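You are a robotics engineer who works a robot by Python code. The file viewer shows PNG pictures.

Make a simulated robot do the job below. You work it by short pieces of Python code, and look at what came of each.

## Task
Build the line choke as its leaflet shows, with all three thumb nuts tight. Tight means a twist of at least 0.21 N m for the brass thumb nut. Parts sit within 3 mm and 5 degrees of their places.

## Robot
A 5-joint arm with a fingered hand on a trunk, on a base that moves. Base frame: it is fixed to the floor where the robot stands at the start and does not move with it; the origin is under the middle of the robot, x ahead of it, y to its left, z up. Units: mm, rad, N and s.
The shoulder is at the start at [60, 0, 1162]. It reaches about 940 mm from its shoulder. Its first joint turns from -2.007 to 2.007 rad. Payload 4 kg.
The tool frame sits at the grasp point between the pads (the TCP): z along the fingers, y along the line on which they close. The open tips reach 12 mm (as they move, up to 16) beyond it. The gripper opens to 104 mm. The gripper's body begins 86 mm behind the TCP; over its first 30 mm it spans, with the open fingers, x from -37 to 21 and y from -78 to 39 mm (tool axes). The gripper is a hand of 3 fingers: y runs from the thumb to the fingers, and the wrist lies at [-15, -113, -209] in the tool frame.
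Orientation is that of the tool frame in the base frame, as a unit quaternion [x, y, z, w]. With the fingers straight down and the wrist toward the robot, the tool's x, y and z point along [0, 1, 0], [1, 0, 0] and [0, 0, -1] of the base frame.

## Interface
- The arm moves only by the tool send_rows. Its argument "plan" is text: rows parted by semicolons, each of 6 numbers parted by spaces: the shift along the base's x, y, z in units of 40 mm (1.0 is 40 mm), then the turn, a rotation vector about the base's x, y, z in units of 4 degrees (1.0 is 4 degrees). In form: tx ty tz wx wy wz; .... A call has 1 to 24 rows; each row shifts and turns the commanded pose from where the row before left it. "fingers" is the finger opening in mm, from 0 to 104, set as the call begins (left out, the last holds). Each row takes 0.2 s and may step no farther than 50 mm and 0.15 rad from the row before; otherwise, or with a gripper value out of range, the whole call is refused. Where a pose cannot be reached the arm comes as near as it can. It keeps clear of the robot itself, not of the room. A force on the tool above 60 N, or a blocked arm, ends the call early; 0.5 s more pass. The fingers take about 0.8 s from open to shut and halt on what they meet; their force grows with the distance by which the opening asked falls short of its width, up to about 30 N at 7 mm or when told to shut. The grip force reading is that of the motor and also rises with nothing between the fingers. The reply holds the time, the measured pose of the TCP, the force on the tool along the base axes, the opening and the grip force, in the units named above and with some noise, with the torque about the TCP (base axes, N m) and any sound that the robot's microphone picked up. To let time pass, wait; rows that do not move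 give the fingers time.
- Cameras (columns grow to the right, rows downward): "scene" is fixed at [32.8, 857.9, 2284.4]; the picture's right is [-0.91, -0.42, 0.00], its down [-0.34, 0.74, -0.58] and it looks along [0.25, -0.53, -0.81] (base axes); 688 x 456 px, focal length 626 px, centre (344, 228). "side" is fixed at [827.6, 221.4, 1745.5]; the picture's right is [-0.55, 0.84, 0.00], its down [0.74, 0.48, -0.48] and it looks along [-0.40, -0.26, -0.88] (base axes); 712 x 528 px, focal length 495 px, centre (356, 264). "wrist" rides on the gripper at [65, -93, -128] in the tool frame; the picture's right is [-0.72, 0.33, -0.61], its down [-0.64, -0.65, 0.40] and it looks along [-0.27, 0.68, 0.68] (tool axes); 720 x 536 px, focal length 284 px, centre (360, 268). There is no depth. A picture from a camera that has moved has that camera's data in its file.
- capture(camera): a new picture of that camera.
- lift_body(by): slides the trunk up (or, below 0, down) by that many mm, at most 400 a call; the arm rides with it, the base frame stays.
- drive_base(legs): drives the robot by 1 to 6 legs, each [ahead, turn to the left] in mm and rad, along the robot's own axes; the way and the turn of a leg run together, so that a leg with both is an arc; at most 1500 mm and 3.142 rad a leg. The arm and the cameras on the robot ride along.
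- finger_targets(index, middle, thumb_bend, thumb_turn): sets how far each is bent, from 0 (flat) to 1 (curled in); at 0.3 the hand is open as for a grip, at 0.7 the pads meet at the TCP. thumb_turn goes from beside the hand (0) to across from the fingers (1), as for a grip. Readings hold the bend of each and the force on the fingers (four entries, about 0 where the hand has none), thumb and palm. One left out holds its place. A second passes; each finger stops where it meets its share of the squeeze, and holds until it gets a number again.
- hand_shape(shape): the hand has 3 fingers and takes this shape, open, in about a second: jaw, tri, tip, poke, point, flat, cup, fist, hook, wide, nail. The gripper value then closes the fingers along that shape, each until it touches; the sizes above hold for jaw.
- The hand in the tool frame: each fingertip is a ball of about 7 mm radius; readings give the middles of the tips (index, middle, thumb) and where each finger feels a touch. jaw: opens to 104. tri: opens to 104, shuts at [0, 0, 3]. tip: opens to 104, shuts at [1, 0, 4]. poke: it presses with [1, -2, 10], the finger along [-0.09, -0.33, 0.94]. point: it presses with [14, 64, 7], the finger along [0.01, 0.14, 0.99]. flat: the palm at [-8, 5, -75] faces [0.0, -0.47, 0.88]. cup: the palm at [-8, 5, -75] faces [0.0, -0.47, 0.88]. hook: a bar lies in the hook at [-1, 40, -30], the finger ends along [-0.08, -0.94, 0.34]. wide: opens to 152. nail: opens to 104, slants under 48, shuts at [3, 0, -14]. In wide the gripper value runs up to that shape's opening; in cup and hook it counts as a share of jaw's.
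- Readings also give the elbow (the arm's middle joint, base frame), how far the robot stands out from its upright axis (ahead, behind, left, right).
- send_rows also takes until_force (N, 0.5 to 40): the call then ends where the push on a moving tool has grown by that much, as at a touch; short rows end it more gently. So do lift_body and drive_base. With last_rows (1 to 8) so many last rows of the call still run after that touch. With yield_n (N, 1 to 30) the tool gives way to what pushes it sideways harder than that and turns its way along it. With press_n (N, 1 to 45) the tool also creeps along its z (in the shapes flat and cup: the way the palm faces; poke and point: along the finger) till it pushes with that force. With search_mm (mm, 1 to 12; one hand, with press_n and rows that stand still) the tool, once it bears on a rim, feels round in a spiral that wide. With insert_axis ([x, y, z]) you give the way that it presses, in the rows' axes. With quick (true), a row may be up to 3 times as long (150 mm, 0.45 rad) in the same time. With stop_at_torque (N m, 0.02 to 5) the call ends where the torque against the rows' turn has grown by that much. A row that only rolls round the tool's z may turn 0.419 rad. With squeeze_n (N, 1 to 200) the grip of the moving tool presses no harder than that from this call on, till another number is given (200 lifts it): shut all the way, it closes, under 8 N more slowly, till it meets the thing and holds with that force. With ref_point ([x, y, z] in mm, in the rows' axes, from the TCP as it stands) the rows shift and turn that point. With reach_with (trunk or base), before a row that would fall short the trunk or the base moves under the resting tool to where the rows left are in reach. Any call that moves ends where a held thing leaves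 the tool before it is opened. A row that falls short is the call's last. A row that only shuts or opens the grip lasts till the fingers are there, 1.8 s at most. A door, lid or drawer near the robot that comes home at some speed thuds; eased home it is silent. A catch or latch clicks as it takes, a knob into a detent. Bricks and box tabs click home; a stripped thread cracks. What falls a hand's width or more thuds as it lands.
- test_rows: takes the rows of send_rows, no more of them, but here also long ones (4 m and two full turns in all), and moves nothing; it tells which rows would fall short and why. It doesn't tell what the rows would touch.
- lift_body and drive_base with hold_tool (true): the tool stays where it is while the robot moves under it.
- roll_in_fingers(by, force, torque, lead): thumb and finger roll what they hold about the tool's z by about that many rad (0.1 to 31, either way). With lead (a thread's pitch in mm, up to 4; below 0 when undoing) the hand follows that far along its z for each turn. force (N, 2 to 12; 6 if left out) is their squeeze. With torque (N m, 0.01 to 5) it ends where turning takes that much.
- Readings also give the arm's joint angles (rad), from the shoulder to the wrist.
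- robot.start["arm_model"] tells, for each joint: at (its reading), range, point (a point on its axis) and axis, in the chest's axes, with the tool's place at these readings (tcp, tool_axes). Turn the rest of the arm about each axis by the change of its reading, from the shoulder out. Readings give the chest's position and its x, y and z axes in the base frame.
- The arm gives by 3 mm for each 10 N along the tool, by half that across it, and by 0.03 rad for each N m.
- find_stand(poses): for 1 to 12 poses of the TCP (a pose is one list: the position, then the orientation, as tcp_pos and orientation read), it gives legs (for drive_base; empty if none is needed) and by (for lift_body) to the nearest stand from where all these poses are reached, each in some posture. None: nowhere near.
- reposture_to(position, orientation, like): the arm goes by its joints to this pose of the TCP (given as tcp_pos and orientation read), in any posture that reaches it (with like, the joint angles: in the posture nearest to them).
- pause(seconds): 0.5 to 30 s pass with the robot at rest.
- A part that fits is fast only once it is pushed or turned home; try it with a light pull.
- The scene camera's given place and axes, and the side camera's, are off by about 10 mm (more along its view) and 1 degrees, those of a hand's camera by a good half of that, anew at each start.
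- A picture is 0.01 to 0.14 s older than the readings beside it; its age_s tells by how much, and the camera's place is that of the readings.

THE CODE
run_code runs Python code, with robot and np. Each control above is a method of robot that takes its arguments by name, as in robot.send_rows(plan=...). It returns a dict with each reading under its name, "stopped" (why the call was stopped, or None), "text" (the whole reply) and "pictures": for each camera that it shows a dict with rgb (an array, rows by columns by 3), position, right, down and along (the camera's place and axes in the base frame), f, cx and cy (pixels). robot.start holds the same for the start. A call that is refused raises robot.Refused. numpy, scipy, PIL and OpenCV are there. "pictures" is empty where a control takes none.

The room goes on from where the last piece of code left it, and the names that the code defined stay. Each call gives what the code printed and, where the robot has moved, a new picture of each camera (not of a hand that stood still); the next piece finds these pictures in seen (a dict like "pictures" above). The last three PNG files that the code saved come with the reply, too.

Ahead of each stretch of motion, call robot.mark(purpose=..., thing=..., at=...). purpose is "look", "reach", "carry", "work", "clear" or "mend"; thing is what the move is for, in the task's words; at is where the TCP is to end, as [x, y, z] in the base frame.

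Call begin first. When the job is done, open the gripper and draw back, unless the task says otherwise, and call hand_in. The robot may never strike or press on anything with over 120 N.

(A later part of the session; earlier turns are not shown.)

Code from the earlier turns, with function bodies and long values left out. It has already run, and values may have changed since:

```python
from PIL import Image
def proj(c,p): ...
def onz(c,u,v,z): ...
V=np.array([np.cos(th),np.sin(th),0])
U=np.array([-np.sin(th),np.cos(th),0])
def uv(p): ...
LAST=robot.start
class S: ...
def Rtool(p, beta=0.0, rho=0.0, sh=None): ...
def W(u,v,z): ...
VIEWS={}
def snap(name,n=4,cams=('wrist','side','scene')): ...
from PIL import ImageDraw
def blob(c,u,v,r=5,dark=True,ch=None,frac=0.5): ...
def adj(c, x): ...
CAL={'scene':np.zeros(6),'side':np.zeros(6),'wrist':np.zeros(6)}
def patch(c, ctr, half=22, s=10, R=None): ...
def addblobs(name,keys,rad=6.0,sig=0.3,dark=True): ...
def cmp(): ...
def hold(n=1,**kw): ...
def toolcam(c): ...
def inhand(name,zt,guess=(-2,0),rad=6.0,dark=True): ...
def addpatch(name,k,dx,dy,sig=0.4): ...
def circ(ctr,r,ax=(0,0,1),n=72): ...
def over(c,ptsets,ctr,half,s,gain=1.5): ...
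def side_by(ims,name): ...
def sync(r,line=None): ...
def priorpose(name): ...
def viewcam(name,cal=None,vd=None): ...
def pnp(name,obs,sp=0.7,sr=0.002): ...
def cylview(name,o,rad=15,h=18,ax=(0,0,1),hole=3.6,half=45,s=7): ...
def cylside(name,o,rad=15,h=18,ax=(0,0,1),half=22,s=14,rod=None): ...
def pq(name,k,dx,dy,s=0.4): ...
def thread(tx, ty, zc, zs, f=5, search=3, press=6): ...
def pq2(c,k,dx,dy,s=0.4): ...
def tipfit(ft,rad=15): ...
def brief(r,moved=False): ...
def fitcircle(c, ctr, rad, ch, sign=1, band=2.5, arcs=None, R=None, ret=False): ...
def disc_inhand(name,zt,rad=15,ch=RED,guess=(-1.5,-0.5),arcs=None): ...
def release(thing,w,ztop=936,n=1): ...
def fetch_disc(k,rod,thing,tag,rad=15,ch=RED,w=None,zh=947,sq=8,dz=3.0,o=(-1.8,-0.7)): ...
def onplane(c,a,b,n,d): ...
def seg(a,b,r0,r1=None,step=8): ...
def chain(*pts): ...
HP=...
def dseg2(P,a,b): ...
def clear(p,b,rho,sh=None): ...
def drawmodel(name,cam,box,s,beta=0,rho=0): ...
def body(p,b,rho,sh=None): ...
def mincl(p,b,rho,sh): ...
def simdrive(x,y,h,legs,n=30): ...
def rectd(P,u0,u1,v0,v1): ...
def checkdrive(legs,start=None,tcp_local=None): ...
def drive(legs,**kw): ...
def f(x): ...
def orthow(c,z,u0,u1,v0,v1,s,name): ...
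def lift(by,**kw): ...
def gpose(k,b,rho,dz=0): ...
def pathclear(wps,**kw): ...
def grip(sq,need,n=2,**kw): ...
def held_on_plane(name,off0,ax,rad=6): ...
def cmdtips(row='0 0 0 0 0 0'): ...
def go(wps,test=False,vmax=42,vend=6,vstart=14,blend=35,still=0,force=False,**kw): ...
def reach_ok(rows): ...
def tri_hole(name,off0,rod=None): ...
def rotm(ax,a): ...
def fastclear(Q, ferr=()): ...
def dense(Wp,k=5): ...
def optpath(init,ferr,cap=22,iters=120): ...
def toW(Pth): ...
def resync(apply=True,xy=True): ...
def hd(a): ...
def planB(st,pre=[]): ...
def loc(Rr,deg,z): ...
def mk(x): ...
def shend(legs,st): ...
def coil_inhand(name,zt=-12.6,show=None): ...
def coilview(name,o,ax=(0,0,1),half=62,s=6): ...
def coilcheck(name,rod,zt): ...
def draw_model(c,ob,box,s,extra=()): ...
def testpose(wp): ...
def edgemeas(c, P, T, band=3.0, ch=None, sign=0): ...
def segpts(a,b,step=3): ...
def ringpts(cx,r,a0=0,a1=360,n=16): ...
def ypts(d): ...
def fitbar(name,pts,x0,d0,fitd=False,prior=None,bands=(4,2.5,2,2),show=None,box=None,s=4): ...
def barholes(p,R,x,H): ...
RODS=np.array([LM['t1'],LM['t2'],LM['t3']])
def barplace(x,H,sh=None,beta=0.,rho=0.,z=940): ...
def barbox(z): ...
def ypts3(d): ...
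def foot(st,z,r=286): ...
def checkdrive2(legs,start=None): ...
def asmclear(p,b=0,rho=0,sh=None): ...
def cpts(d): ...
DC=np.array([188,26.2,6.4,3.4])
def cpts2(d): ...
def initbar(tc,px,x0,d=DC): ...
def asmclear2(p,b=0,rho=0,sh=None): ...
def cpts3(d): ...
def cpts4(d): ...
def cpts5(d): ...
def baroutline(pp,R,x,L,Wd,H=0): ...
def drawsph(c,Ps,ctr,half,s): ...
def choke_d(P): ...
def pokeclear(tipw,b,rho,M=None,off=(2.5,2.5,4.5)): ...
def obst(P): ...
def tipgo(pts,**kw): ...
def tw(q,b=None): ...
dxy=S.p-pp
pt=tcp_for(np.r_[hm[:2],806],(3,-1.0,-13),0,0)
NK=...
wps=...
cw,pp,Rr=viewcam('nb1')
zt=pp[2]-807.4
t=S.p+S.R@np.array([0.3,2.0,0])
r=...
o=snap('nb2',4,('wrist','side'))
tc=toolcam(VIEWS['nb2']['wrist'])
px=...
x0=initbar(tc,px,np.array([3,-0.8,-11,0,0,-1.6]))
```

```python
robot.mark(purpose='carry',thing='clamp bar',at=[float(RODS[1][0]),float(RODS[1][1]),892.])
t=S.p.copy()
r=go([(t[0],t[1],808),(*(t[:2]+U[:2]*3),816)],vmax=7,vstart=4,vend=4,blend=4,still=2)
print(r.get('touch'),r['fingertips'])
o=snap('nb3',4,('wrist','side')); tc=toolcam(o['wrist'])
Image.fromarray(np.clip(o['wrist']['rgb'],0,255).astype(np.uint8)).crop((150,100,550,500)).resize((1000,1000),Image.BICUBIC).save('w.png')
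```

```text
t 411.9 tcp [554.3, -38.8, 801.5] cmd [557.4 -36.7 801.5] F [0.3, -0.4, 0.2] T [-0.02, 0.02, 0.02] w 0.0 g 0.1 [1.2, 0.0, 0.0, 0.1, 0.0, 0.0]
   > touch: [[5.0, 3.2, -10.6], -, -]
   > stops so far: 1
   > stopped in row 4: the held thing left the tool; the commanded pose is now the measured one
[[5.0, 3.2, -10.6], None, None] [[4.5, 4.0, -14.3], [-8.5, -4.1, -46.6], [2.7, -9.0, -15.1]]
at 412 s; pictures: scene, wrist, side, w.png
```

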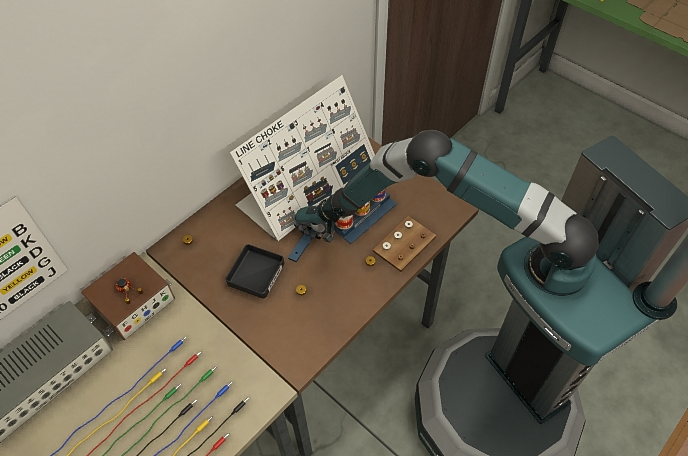

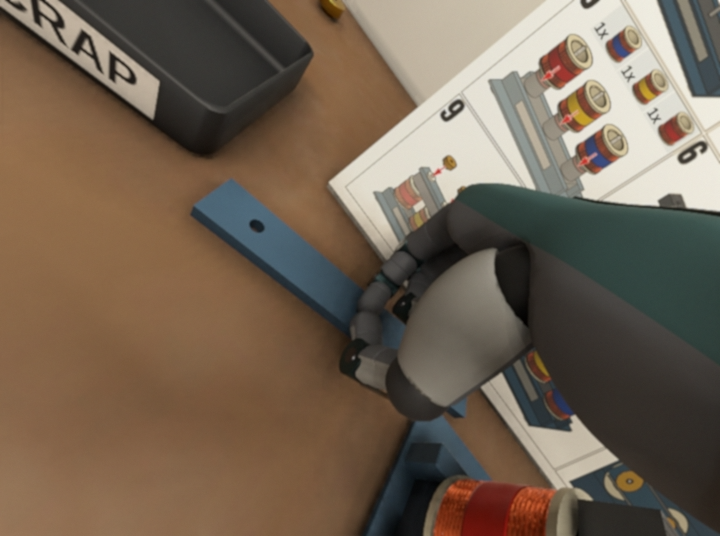

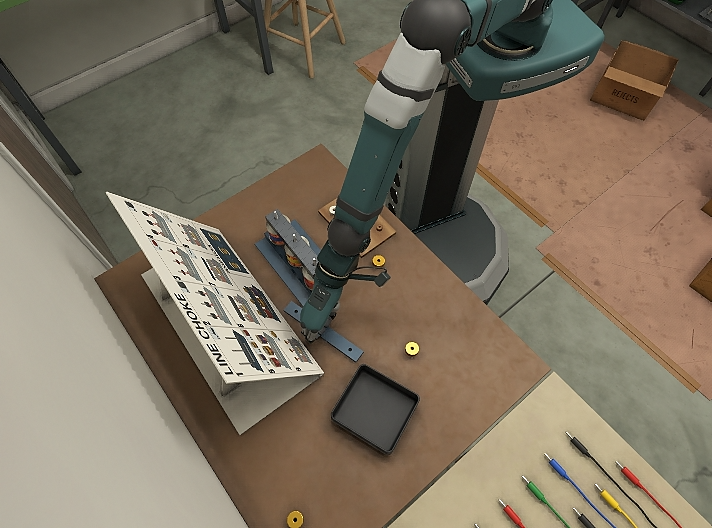

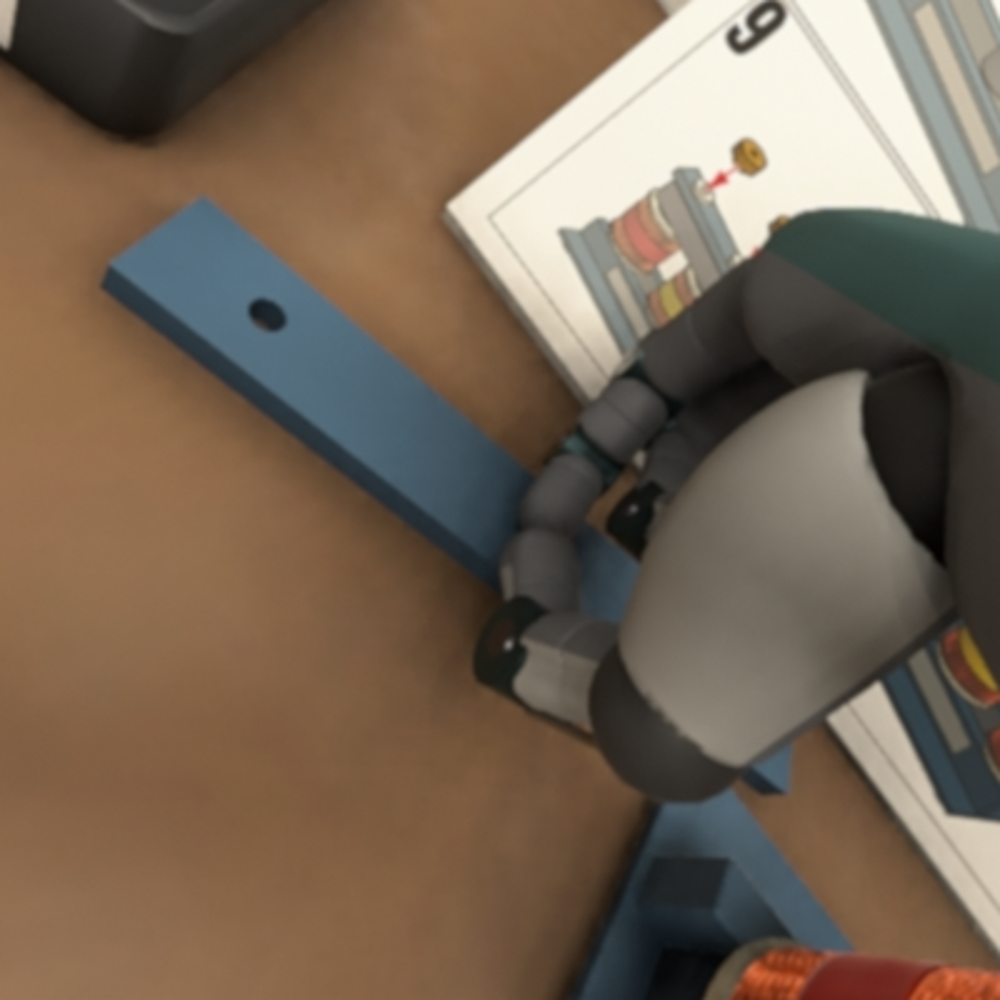

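```python
for n in ('hc','tc','gc','lc','nc','gk','lk'):
    r_=VIEWS[n]['r']; print(n, r_['time_s'], r_['shape'], uv(r_['tcp_pos']).round(1), 'touch',r_.get('touch'),'tips', r_['fingertips'], 'w',r_['width'], r_['finger forces'], r_['ft_force'])
ims=[]
for n in ('tc','gc','lc'):
    im=Image.fromarray(np.clip(VIEWS[n]['wrist']['rgb']*1.2,0,255).astype(np.uint8)).crop((150,150,500,480)).resize((700,660),Image.BICUBIC); ImageDraw.Draw(im).text((5,5),n,fill=(255,255,0)); ims.append(im)
M=Image.new('RGB',(2100,660))
for i,im in enumerate(ims): M.paste(im,(i*700,0))
M.save('old.png')
print(LAST['text'])
```

```text
hc 322.4 jaw [168.9 430.4 839.5] touch None tips [[6.0, 29.0, 3.7], [-10.9, 28.6, 4.1], [0.6, -30.0, 3.2]] w 43.7 [0.0, 0.0, 0.0, 0.0, 0.0, 0.1] [0.4, 0.7, 0.6]
tc 325.2 jaw [170.8 428.9 811.1] touch [[8.8, 30.0, 11.2], None, [3.8, -32.5, 12.3]] tips [[6.0, 29.0, 3.7], [-10.9, 28.6, 4.1], [0.6, -30.0, 3.2]] w 44.6 [0.8, 0.3, 0.0, 0.0, 0.4, 0.1] [0.0, 0.2, 2.9]
gc 327.4 jaw [171.  428.9 811.4] touch [[5.5, 8.9, 4.3], [-11.0, 10.2, 3.9], [-0.6, -17.8, 5.5]] tips [[6.2, 12.9, 4.1], [-11.4, 15.3, 3.2], [0.3, -22.0, 2.8]] w 20.8 [10.5, 2.5, 0.1, 0.0, 14.4, 0.0] [-0.5, -1.4, 3.2]
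lc 328.7 jaw [172.3 428.5 819.1] touch [[5.6, 8.7, 10.2], [-15.0, 10.8, 10.4], [-4.2, -15.8, 10.0]] tips [[6.0, 9.0, 3.1], [-11.3, 13.9, 3.8], [-0.6, -14.9, 2.4]] w 16.1 [5.8, 2.6, 0.0, 0.0, 9.3, 0.0] [-0.9, 0.5, -0.4]
nc 332.2 nail [171.1 429.4 827.8] touch None tips [[0.2, 58.8, 2.2], [-8.9, -4.2, -43.8], [-0.4, -57.7, 2.1]] w 97.3 [0.1, 0.1, 0.0, 0.0, 0.0, 0.0] [-0.1, 0.4, 0.2]
gk 284.1 jaw [307.1 315.3 816.1] touch [[5.7, 16.5, 4.4], [-11.7, 16.9, 1.9], [-0.2, -16.4, 3.2]] tips [[6.4, 20.1, 4.1], [-10.4, 20.9, 2.6], [0.1, -21.3, 3.6]] w 23.1 [19.5, 7.7, 0.0, 0.0, 26.4, 0.0] [0.4, 0.1, -0.9]
lk 287.1 jaw [288.4 500.5 963.2] touch [[6.2, 16.1, 5.3], [-10.6, 16.1, 3.8], [0.2, -15.5, 3.4]] tips [[6.0, 19.3, 5.1], [-10.9, 21.0, 3.4], [0.1, -21.3, 3.6]] w 22.2 [18.4, 6.7, 0.0, 0.0, 25.6, 0.0] [-0.7, -0.2, -8.6]
time_s: 411.9
tcp_pos: [554.3, -38.8, 801.5]
orientation: [0.732, 0.681, -0.003, 0.001]
ft_force: [0.3, -0.4, 0.2]
ft_torque: [-0.02, 0.02, 0.02]
width: 0.0
gripper_force: 0.1
shape: nail
bend: [0.76, 0.93, 0.5, 1.0]
finger forces: [1.2, 0.0, 0.0, 0.1, 0.0, 0.0]
fingertips: [[4.5, 4.0, -14.3], [-8.5, -4.1, -46.6], [2.7, -9.0, -15.1]]
touch: [[5.0, 3.2, -10.6], -, -]
joint angles: [1.059, 1.162, 0.0, 1.466, 0.0, -0.131, -0.009]
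elbow: [234.6, -31.2, 1300.7]
joints allow a turn about the tool's z of: [0.0, 0.0]
trunk travel left (down, up): [-714.0, 276.0]
robot x, y, heading: [-123.7, -51.4, 0.983]
stands out: [428.0, 286.0, 326.0, 604.0]
chest position: [-123.2, -51.8, 1201.1]
chest axes: [[0.5554, 0.8316, -0.0001], [-0.8316, 0.5554, 0.0002], [0.0002, 0.0, 1.0]]
stops so far: 1
stopped in row 4: the held thing left the tool; the commanded pose is now the measured one
at 412 s; pictures: none, as the robot has not moved
```

```python
cw=viewcam('now0')[0]; 
def lines(z1):
    return [np.array([W(78,v,z) for v in np.linspace(431,539,40)]) for z in (800,z1)]+[np.array([W(u,539,z1) for u in np.linspace(20,78,30)]),np.array([W(u,511,z1) for u in np.linspace(20,76,30)])]
ims=[over(cw,lines(806),W(70,510,805),70,7,1.8), over(viewcam('nb1')[0],lines(806),W(78,525,805),70,7,2.0)]
M=Image.new('RGB',(1960,980)); M.paste(ims[0],(0,0)); M.paste(ims[1],(980,0)); M.save('pl.png')
cs=adj(VIEWS['nb0']['side'],CAL['side']); over(cs,lines(806),W(78,525,805),40,12,1.5).save('pl2.png')
```

```text
at 412 s; pictures: pl.png, pl2.png
```

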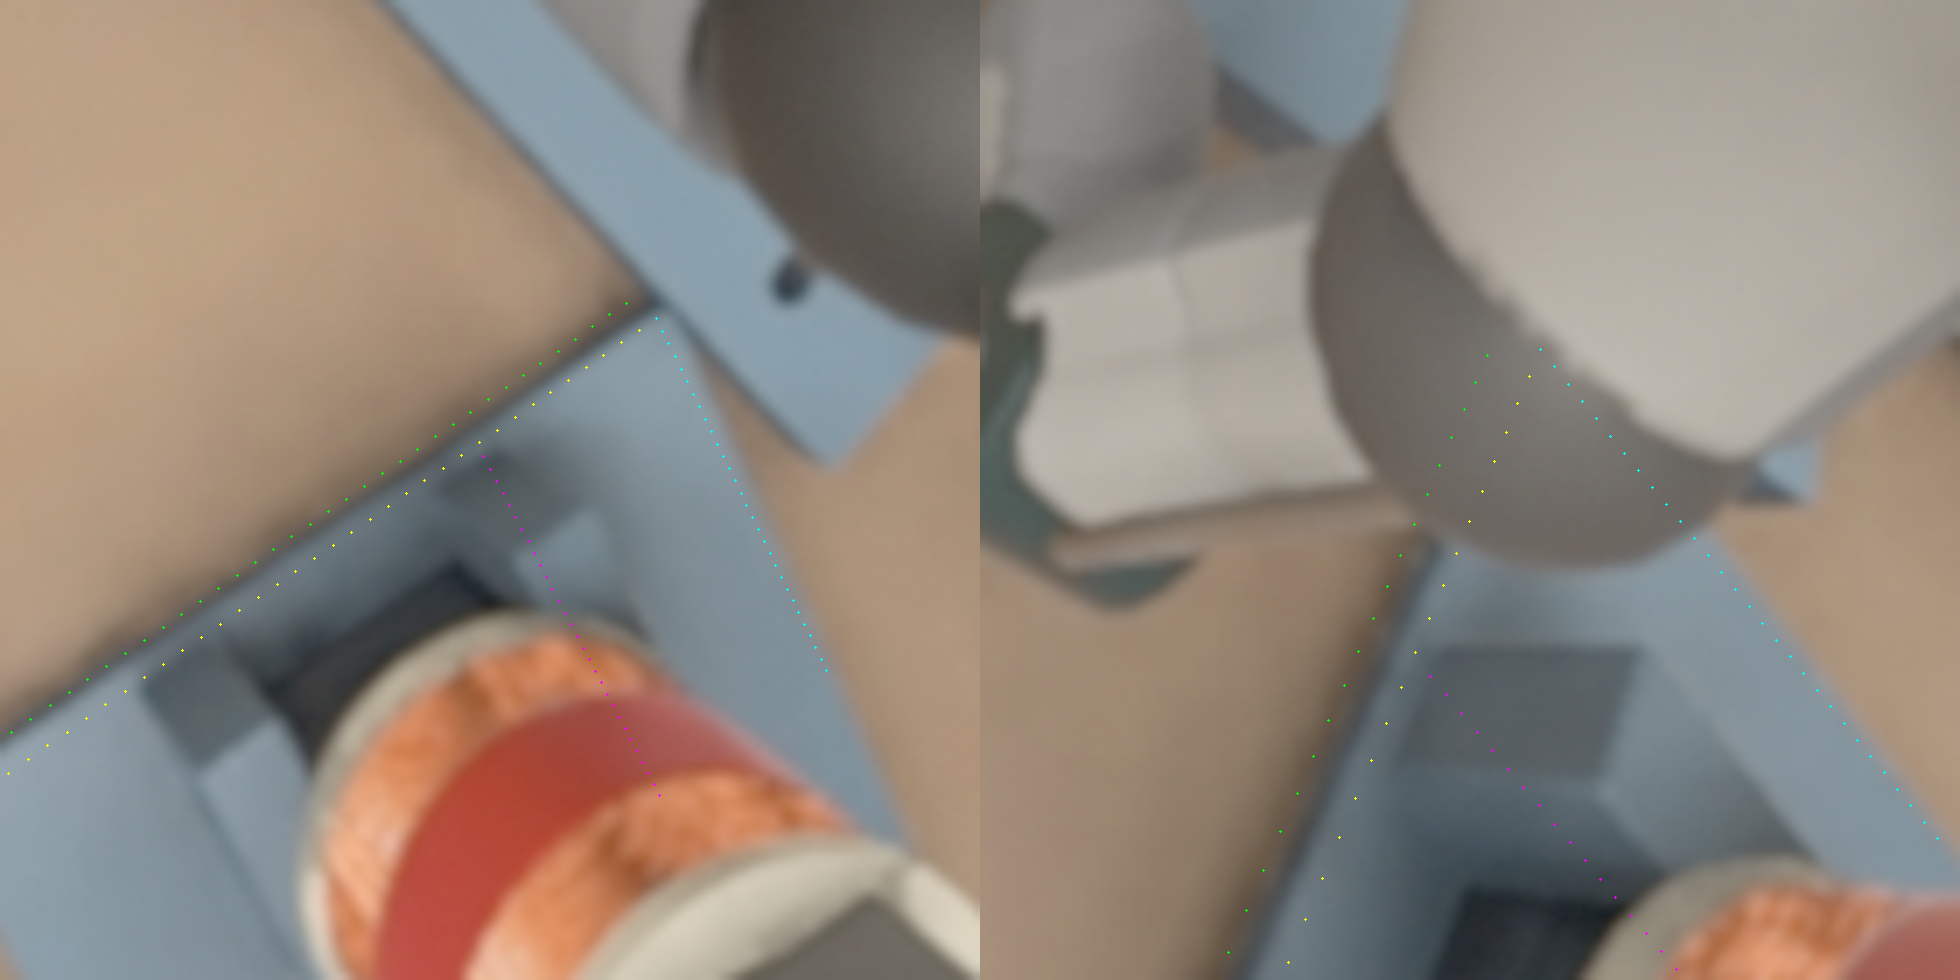

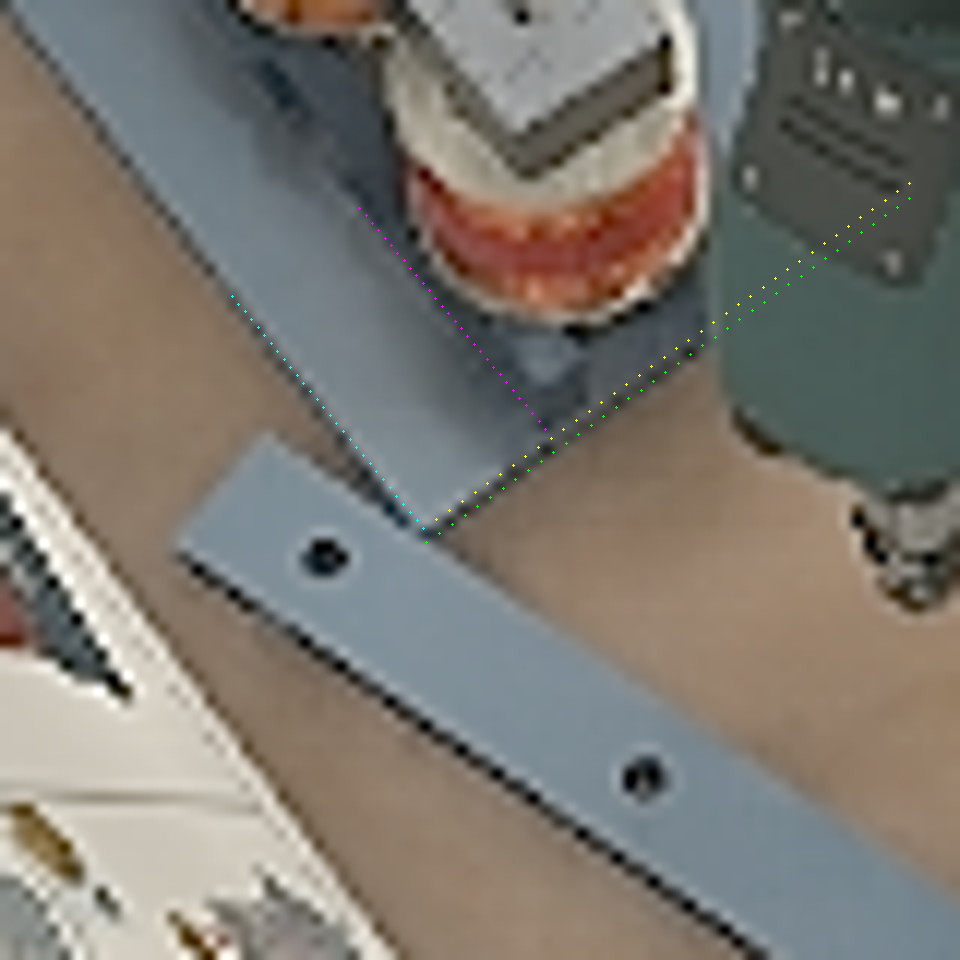

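```python
resync(); print(uv(S.p))
o=VIEWS['nb3']; o['cmd']=(S.p.copy(),S.R.copy()); o.pop('prior',None)
tc=toolcam(o['wrist']); cw,pp,Rr=viewcam('nb3'); print(uv(pp), S.p-pp)
def cpts6(d):
    L,Wd,H,rh=d; l,w=L/2,Wd/2
    E=[segpts((l-3,w,0),(22,w,0)),segpts((l,-w+3,0),(l,w-3,0)),segpts((l-3,-w,0),(18,-w,0)),segpts((l-3,-w,H),(30,-w,H)),
       segpts((-l+2,-w,H),(-80,-w,H),1.5),segpts((-l,-w+2,0),(-l,-3,0),1.5),segpts((-l+2,-w,0),(-80,-w,0),1.5),ringpts(70,rh)]
    return np.vstack([e[0] for e in E]),np.vstack([e[1] for e in E])
DB=np.array([188.05,26.2,7.4,3.45])
px={'fl':(150+205/2.5,100+197/2.5),'nl':(150+107/2.5,100+268/2.5),'h3':(150+267/2.5,100+315/2.5),'nr':(150+790/2.5,100+780/2.5)}
x0=initbar(tc,px,np.array([3,2,-6,0,0,0])); print(x0)
xb,_=fitbar('nb3',cpts6,x0,DB,show='fit.png')
Hs,Rw=barholes(pp,Rr,xb,0); print([uv(h).round(1) for h in Hs], np.degrees(np.arctan2(Rw[:,0]@V,Rw[:,0]@U)))
# nut n1 and tray edge
cs=adj(VIEWS['nb0']['side'],CAL['side']); c0=viewcam('nb0')[0]
q=proj(c0,W(90.3,348.6,814)); b=blob(c0,*q,r=5,dark=True); print('n1',uv(onz(c0,*b,814)))
for px_ in [(362,366),(420,393),(389,453),(331,418)]: print(uv(onz(cs,*px_,826)).round())
```

```text
cmd offset [-2.7  -1.47  0.17]
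[136.09 539.12 801.67]
[135.24 538.84 801.53] [0.53 0.72 0.13]
[ 4.05  4.84 -4.98 -2.11 -0.82 -1.54]
pose [ 3.68  2.31 -5.95 -0.1   0.15 -0.84] dims [188.05  26.2    7.4    3.45] sd [0.06 0.09 0.12 0.2  0.11 0.08] med 0.04977116810044204
[array([ 71.7, 558. , 807.5]), array([139.4, 540.2, 807.5]), array([207.1, 522.4, 807.5])] -14.72681284346685
n1 [ 90.47 349.31 814.  ]
[254. 529. 826.]
[363. 477. 826.]
[407. 592. 826.]
[294. 636. 826.]
at 412 s; pictures: scene, wrist, side, fit.png
```

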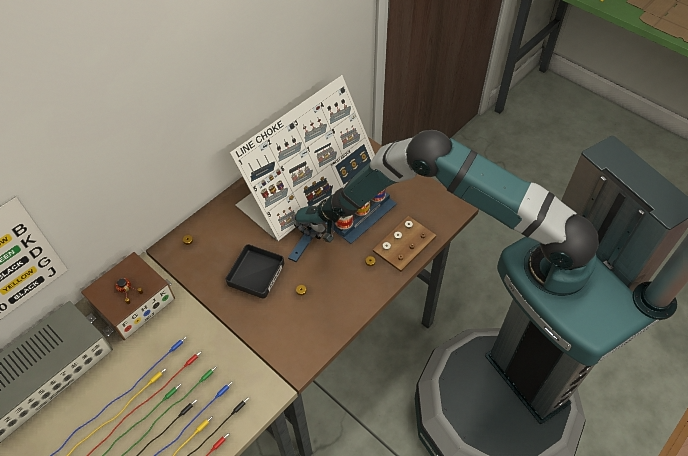

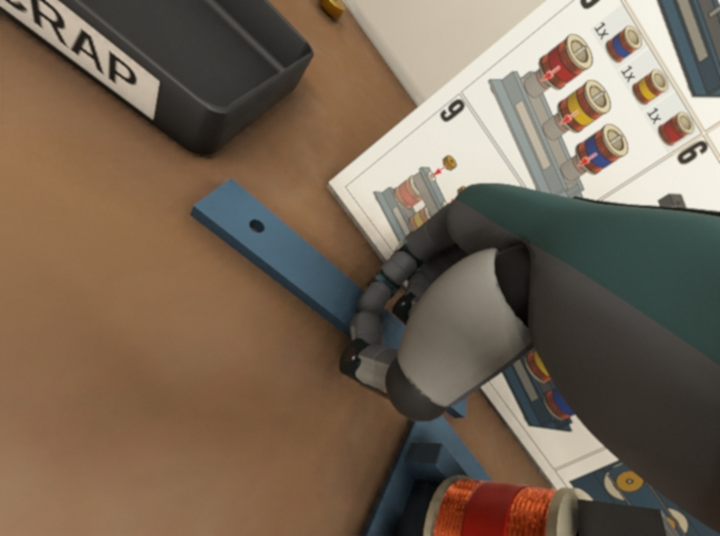

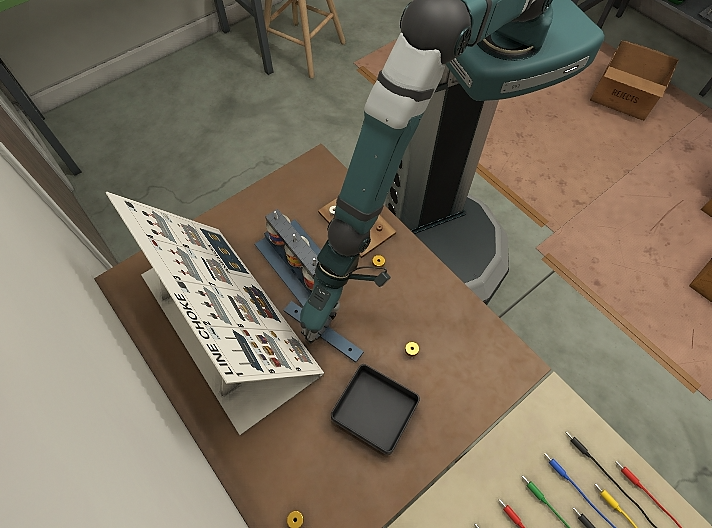

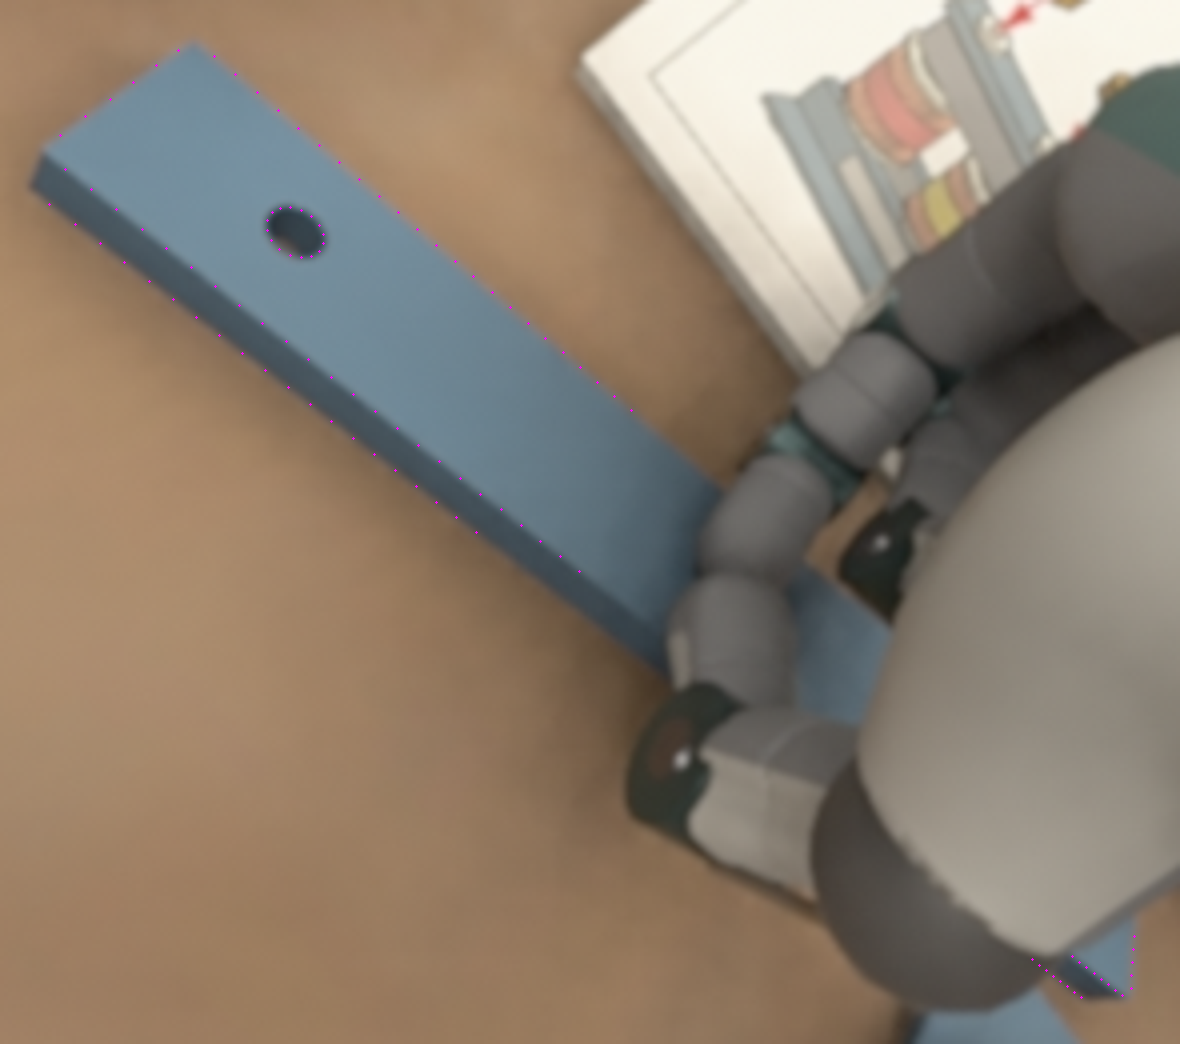

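```python
t=S.p+S.R@np.array([2.2,3.0,0]); bn=np.radians(-1.2)
t[:2]+= (Rtool(t,0,0)@np.array([0,0,-10.])-Rtool(t,bn,0)@np.array([0,0,-10.]))[:2]
robot.mark(purpose='mend',thing='clamp bar',at=[float(t[0]),float(t[1]),792.5])
r=go([(t[0],t[1],804.5,bn,0)],vmax=2.5,vstart=2.5,vend=2,fingers=38,still=2)
print(r['fingertips'])
if r['width']>35:
    r=go([(t[0],t[1],792.0)],vmax=5,vstart=4,vend=1.5,still=2); print(r['fingertips'])
o=snap('nb4',3,('wrist',))
Image.fromarray(np.clip(o['wrist']['rgb'],0,255).astype(np.uint8)).crop((150,100,550,500)).resize((1000,1000),Image.BICUBIC).save('w.png')
tc=toolcam(o['wrist']); x0=xb+np.array([-2.2,-3,-8.5,1.2,0,0]); xb4,_=fitbar('nb4',cpts5,x0,DB)
```

```text
t 413.1 tcp [557.2, -35.6, 804.6] cmd [558.1 -36.2 804.5] F [-0.5, -0.2, -0.1] T [-0.01, 0.01, -0.01] w 36.9 g 0.1 [0.0, 0.1, 0.0, 0.0, 0.0, 0.1]
   > mean force: [0.08, 0.13, -0.22]
   > stops so far: 1
[[1.1, 26.3, -14.6], [-8.4, -3.2, -46.7], [1.5, -28.0, -14.8]]
t 414.4 tcp [559.4, -36.7, 792.4] cmd [558.1 -36.2 792. ] F [-0.1, 0.2, 2.7] T [0.03, 0.02, -0.01] w 37.3 g 0.0 [0.6, 0.0, 0.0, 0.0, 1.7, 0.0]
   > mean force: [-0.95, -0.22, 3.02]
   > touch: [[6.0, 22.6, -7.2], -, [-0.8, -28.0, -7.2]]
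   > stops so far: 1
[[1.4, 25.7, -14.2], [-8.4, -3.2, -46.7], [0.6, -26.9, -15.5]]
pose [  1.44  -0.14 -14.21   0.89  -0.07  -0.77] dims [188.05  26.2    7.4    3.45] sd [0.05 0.06 0.07 0.18 0.06 0.05] med 0.05049475579013957
at 414 s; pictures: scene, wrist, side, w.png
```

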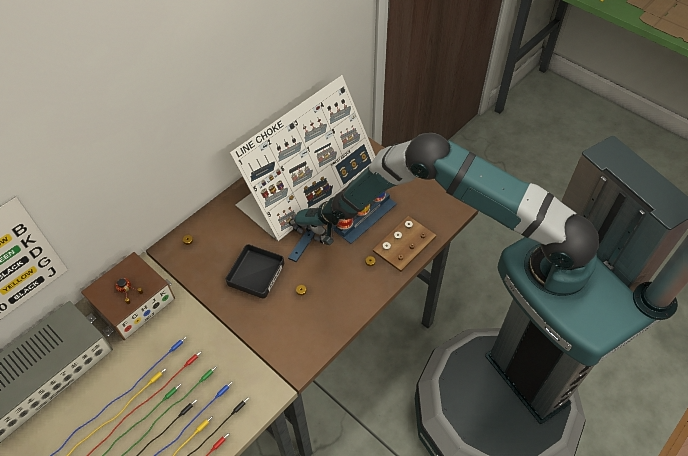

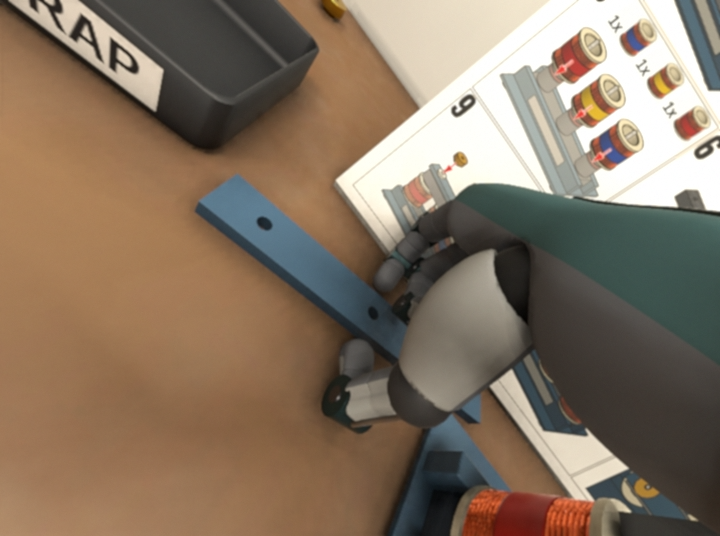

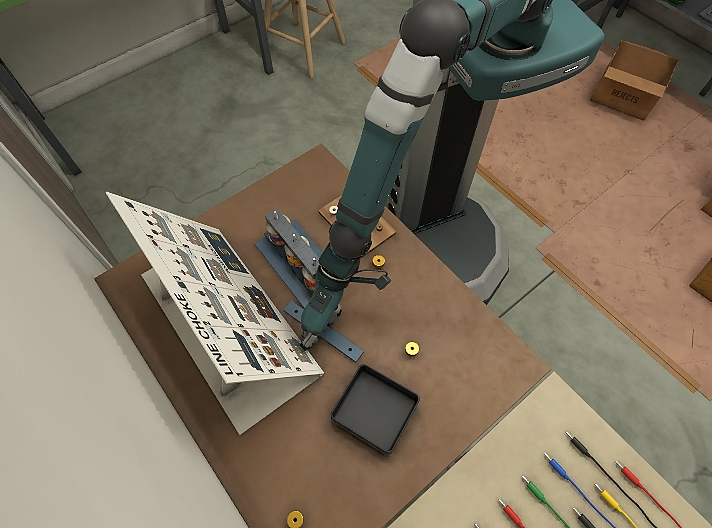

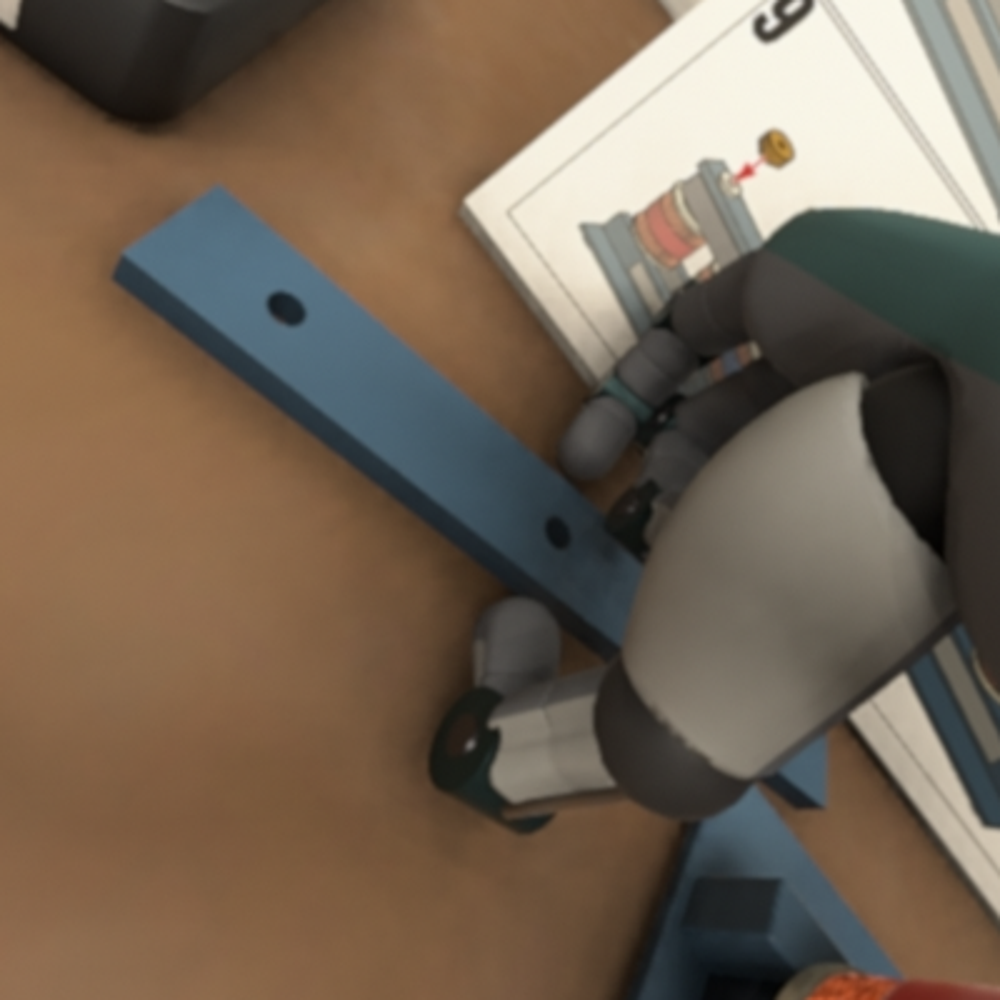

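```python
r=hold(7,fingers=0,squeeze_n=8); print(r['fingertips'])
o=snap('nb5',3,('wrist',))
Image.fromarray(np.clip(o['wrist']['rgb'],0,255).astype(np.uint8)).crop((150,100,550,500)).resize((1000,1000),Image.BICUBIC).save('w.png')
xb5,_=fitbar('nb5',cpts5,xb4+np.array([0,-0.8,0,0,0,0]),DB)
```

```text
t 416.3 tcp [558.9, -36.6, 792.5] cmd [558.1 -36.2 792. ] F [-2.0, 0.0, 3.6] T [0.02, -0.02, -0.02] w 21.6 g 8.2 [7.4, 0.0, 0.0, 0.1, 9.8, 0.0]
   > mean force: [-0.77, -0.26, 2.28]
   > touch: [[1.2, 11.5, -10.3], -, [1.3, -13.4, -11.2]]
   > stops so far: 1
[[3.3, 17.3, -14.2], [-9.2, -3.4, -55.5], [2.2, -20.3, -15.8]]
pose [  1.85  -0.63 -14.14   0.94   0.    -0.36] dims [188.05  26.2    7.4    3.45] sd [0.05 0.06 0.07 0.18 0.06 0.05] med 0.03945255398552625
at 416 s; pictures: scene, wrist, side, w.png
```

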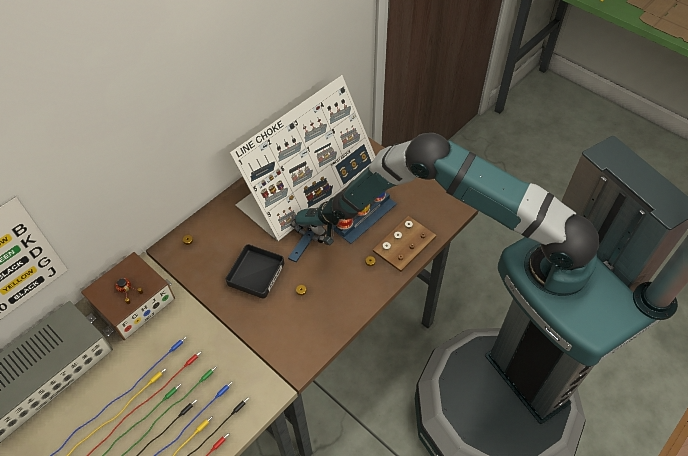

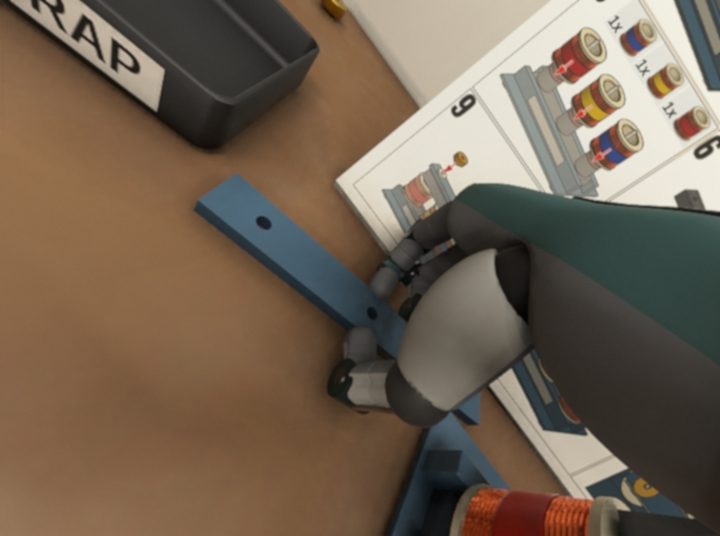

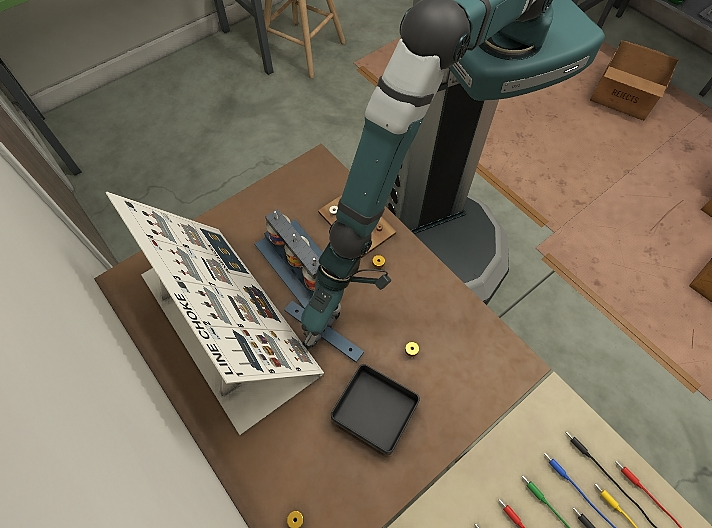

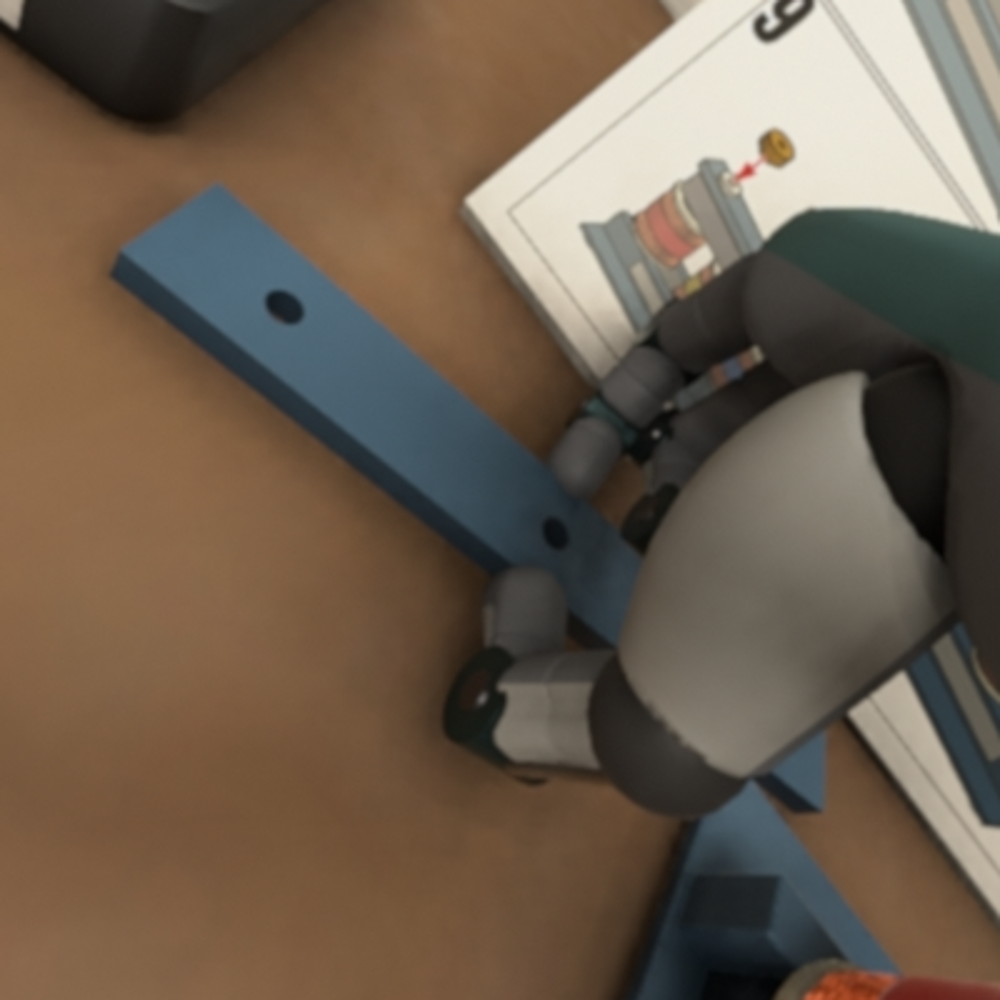

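```python
robot.mark(purpose='carry',thing='clamp bar',at=[float(x) for x in W(166,321,802)])
t=S.p.copy()
r=go([(t[0],t[1],804),(*(t[:2]+U[:2]*5-V[:2]*1),816)],vmax=7,vstart=3,vend=4,blend=5,still=1)
print(r['fingertips'])
o=snap('nb6',3,('wrist',))
Image.fromarray(np.clip(o['wrist']['rgb'],0,255).astype(np.uint8)).crop((150,100,550,500)).resize((1000,1000),Image.BICUBIC).save('w.png')
xb6,_=fitbar('nb6',cpts5,xb5,DB,bands=(6,5,4,2.5,2),show='fit.png')
```

```text
t 417.9 tcp [557.5, -30.7, 815.4] cmd [558.7 -31.1 816. ] F [0.3, -0.2, -1.0] T [-0.02, 0.01, 0.01] w 20.8 g 7.8 [7.6, 0.1, 0.0, 0.0, 7.6, 0.0]
   > touch: [[0.4, 13.1, -11.3], -, [0.6, -13.4, -11.5]]
   > stops so far: 1
[[3.3, 17.3, -14.2], [-8.9, -2.0, -57.8], [2.2, -19.0, -15.3]]
pose [  1.96  -0.41 -13.87   1.32  -0.9   -0.33] dims [188.05  26.2    7.4    3.45] sd [0.05 0.07 0.08 0.2  0.07 0.06] med 0.12852428633992377
at 418 s; pictures: scene, wrist, side, w.png, fit.png
```

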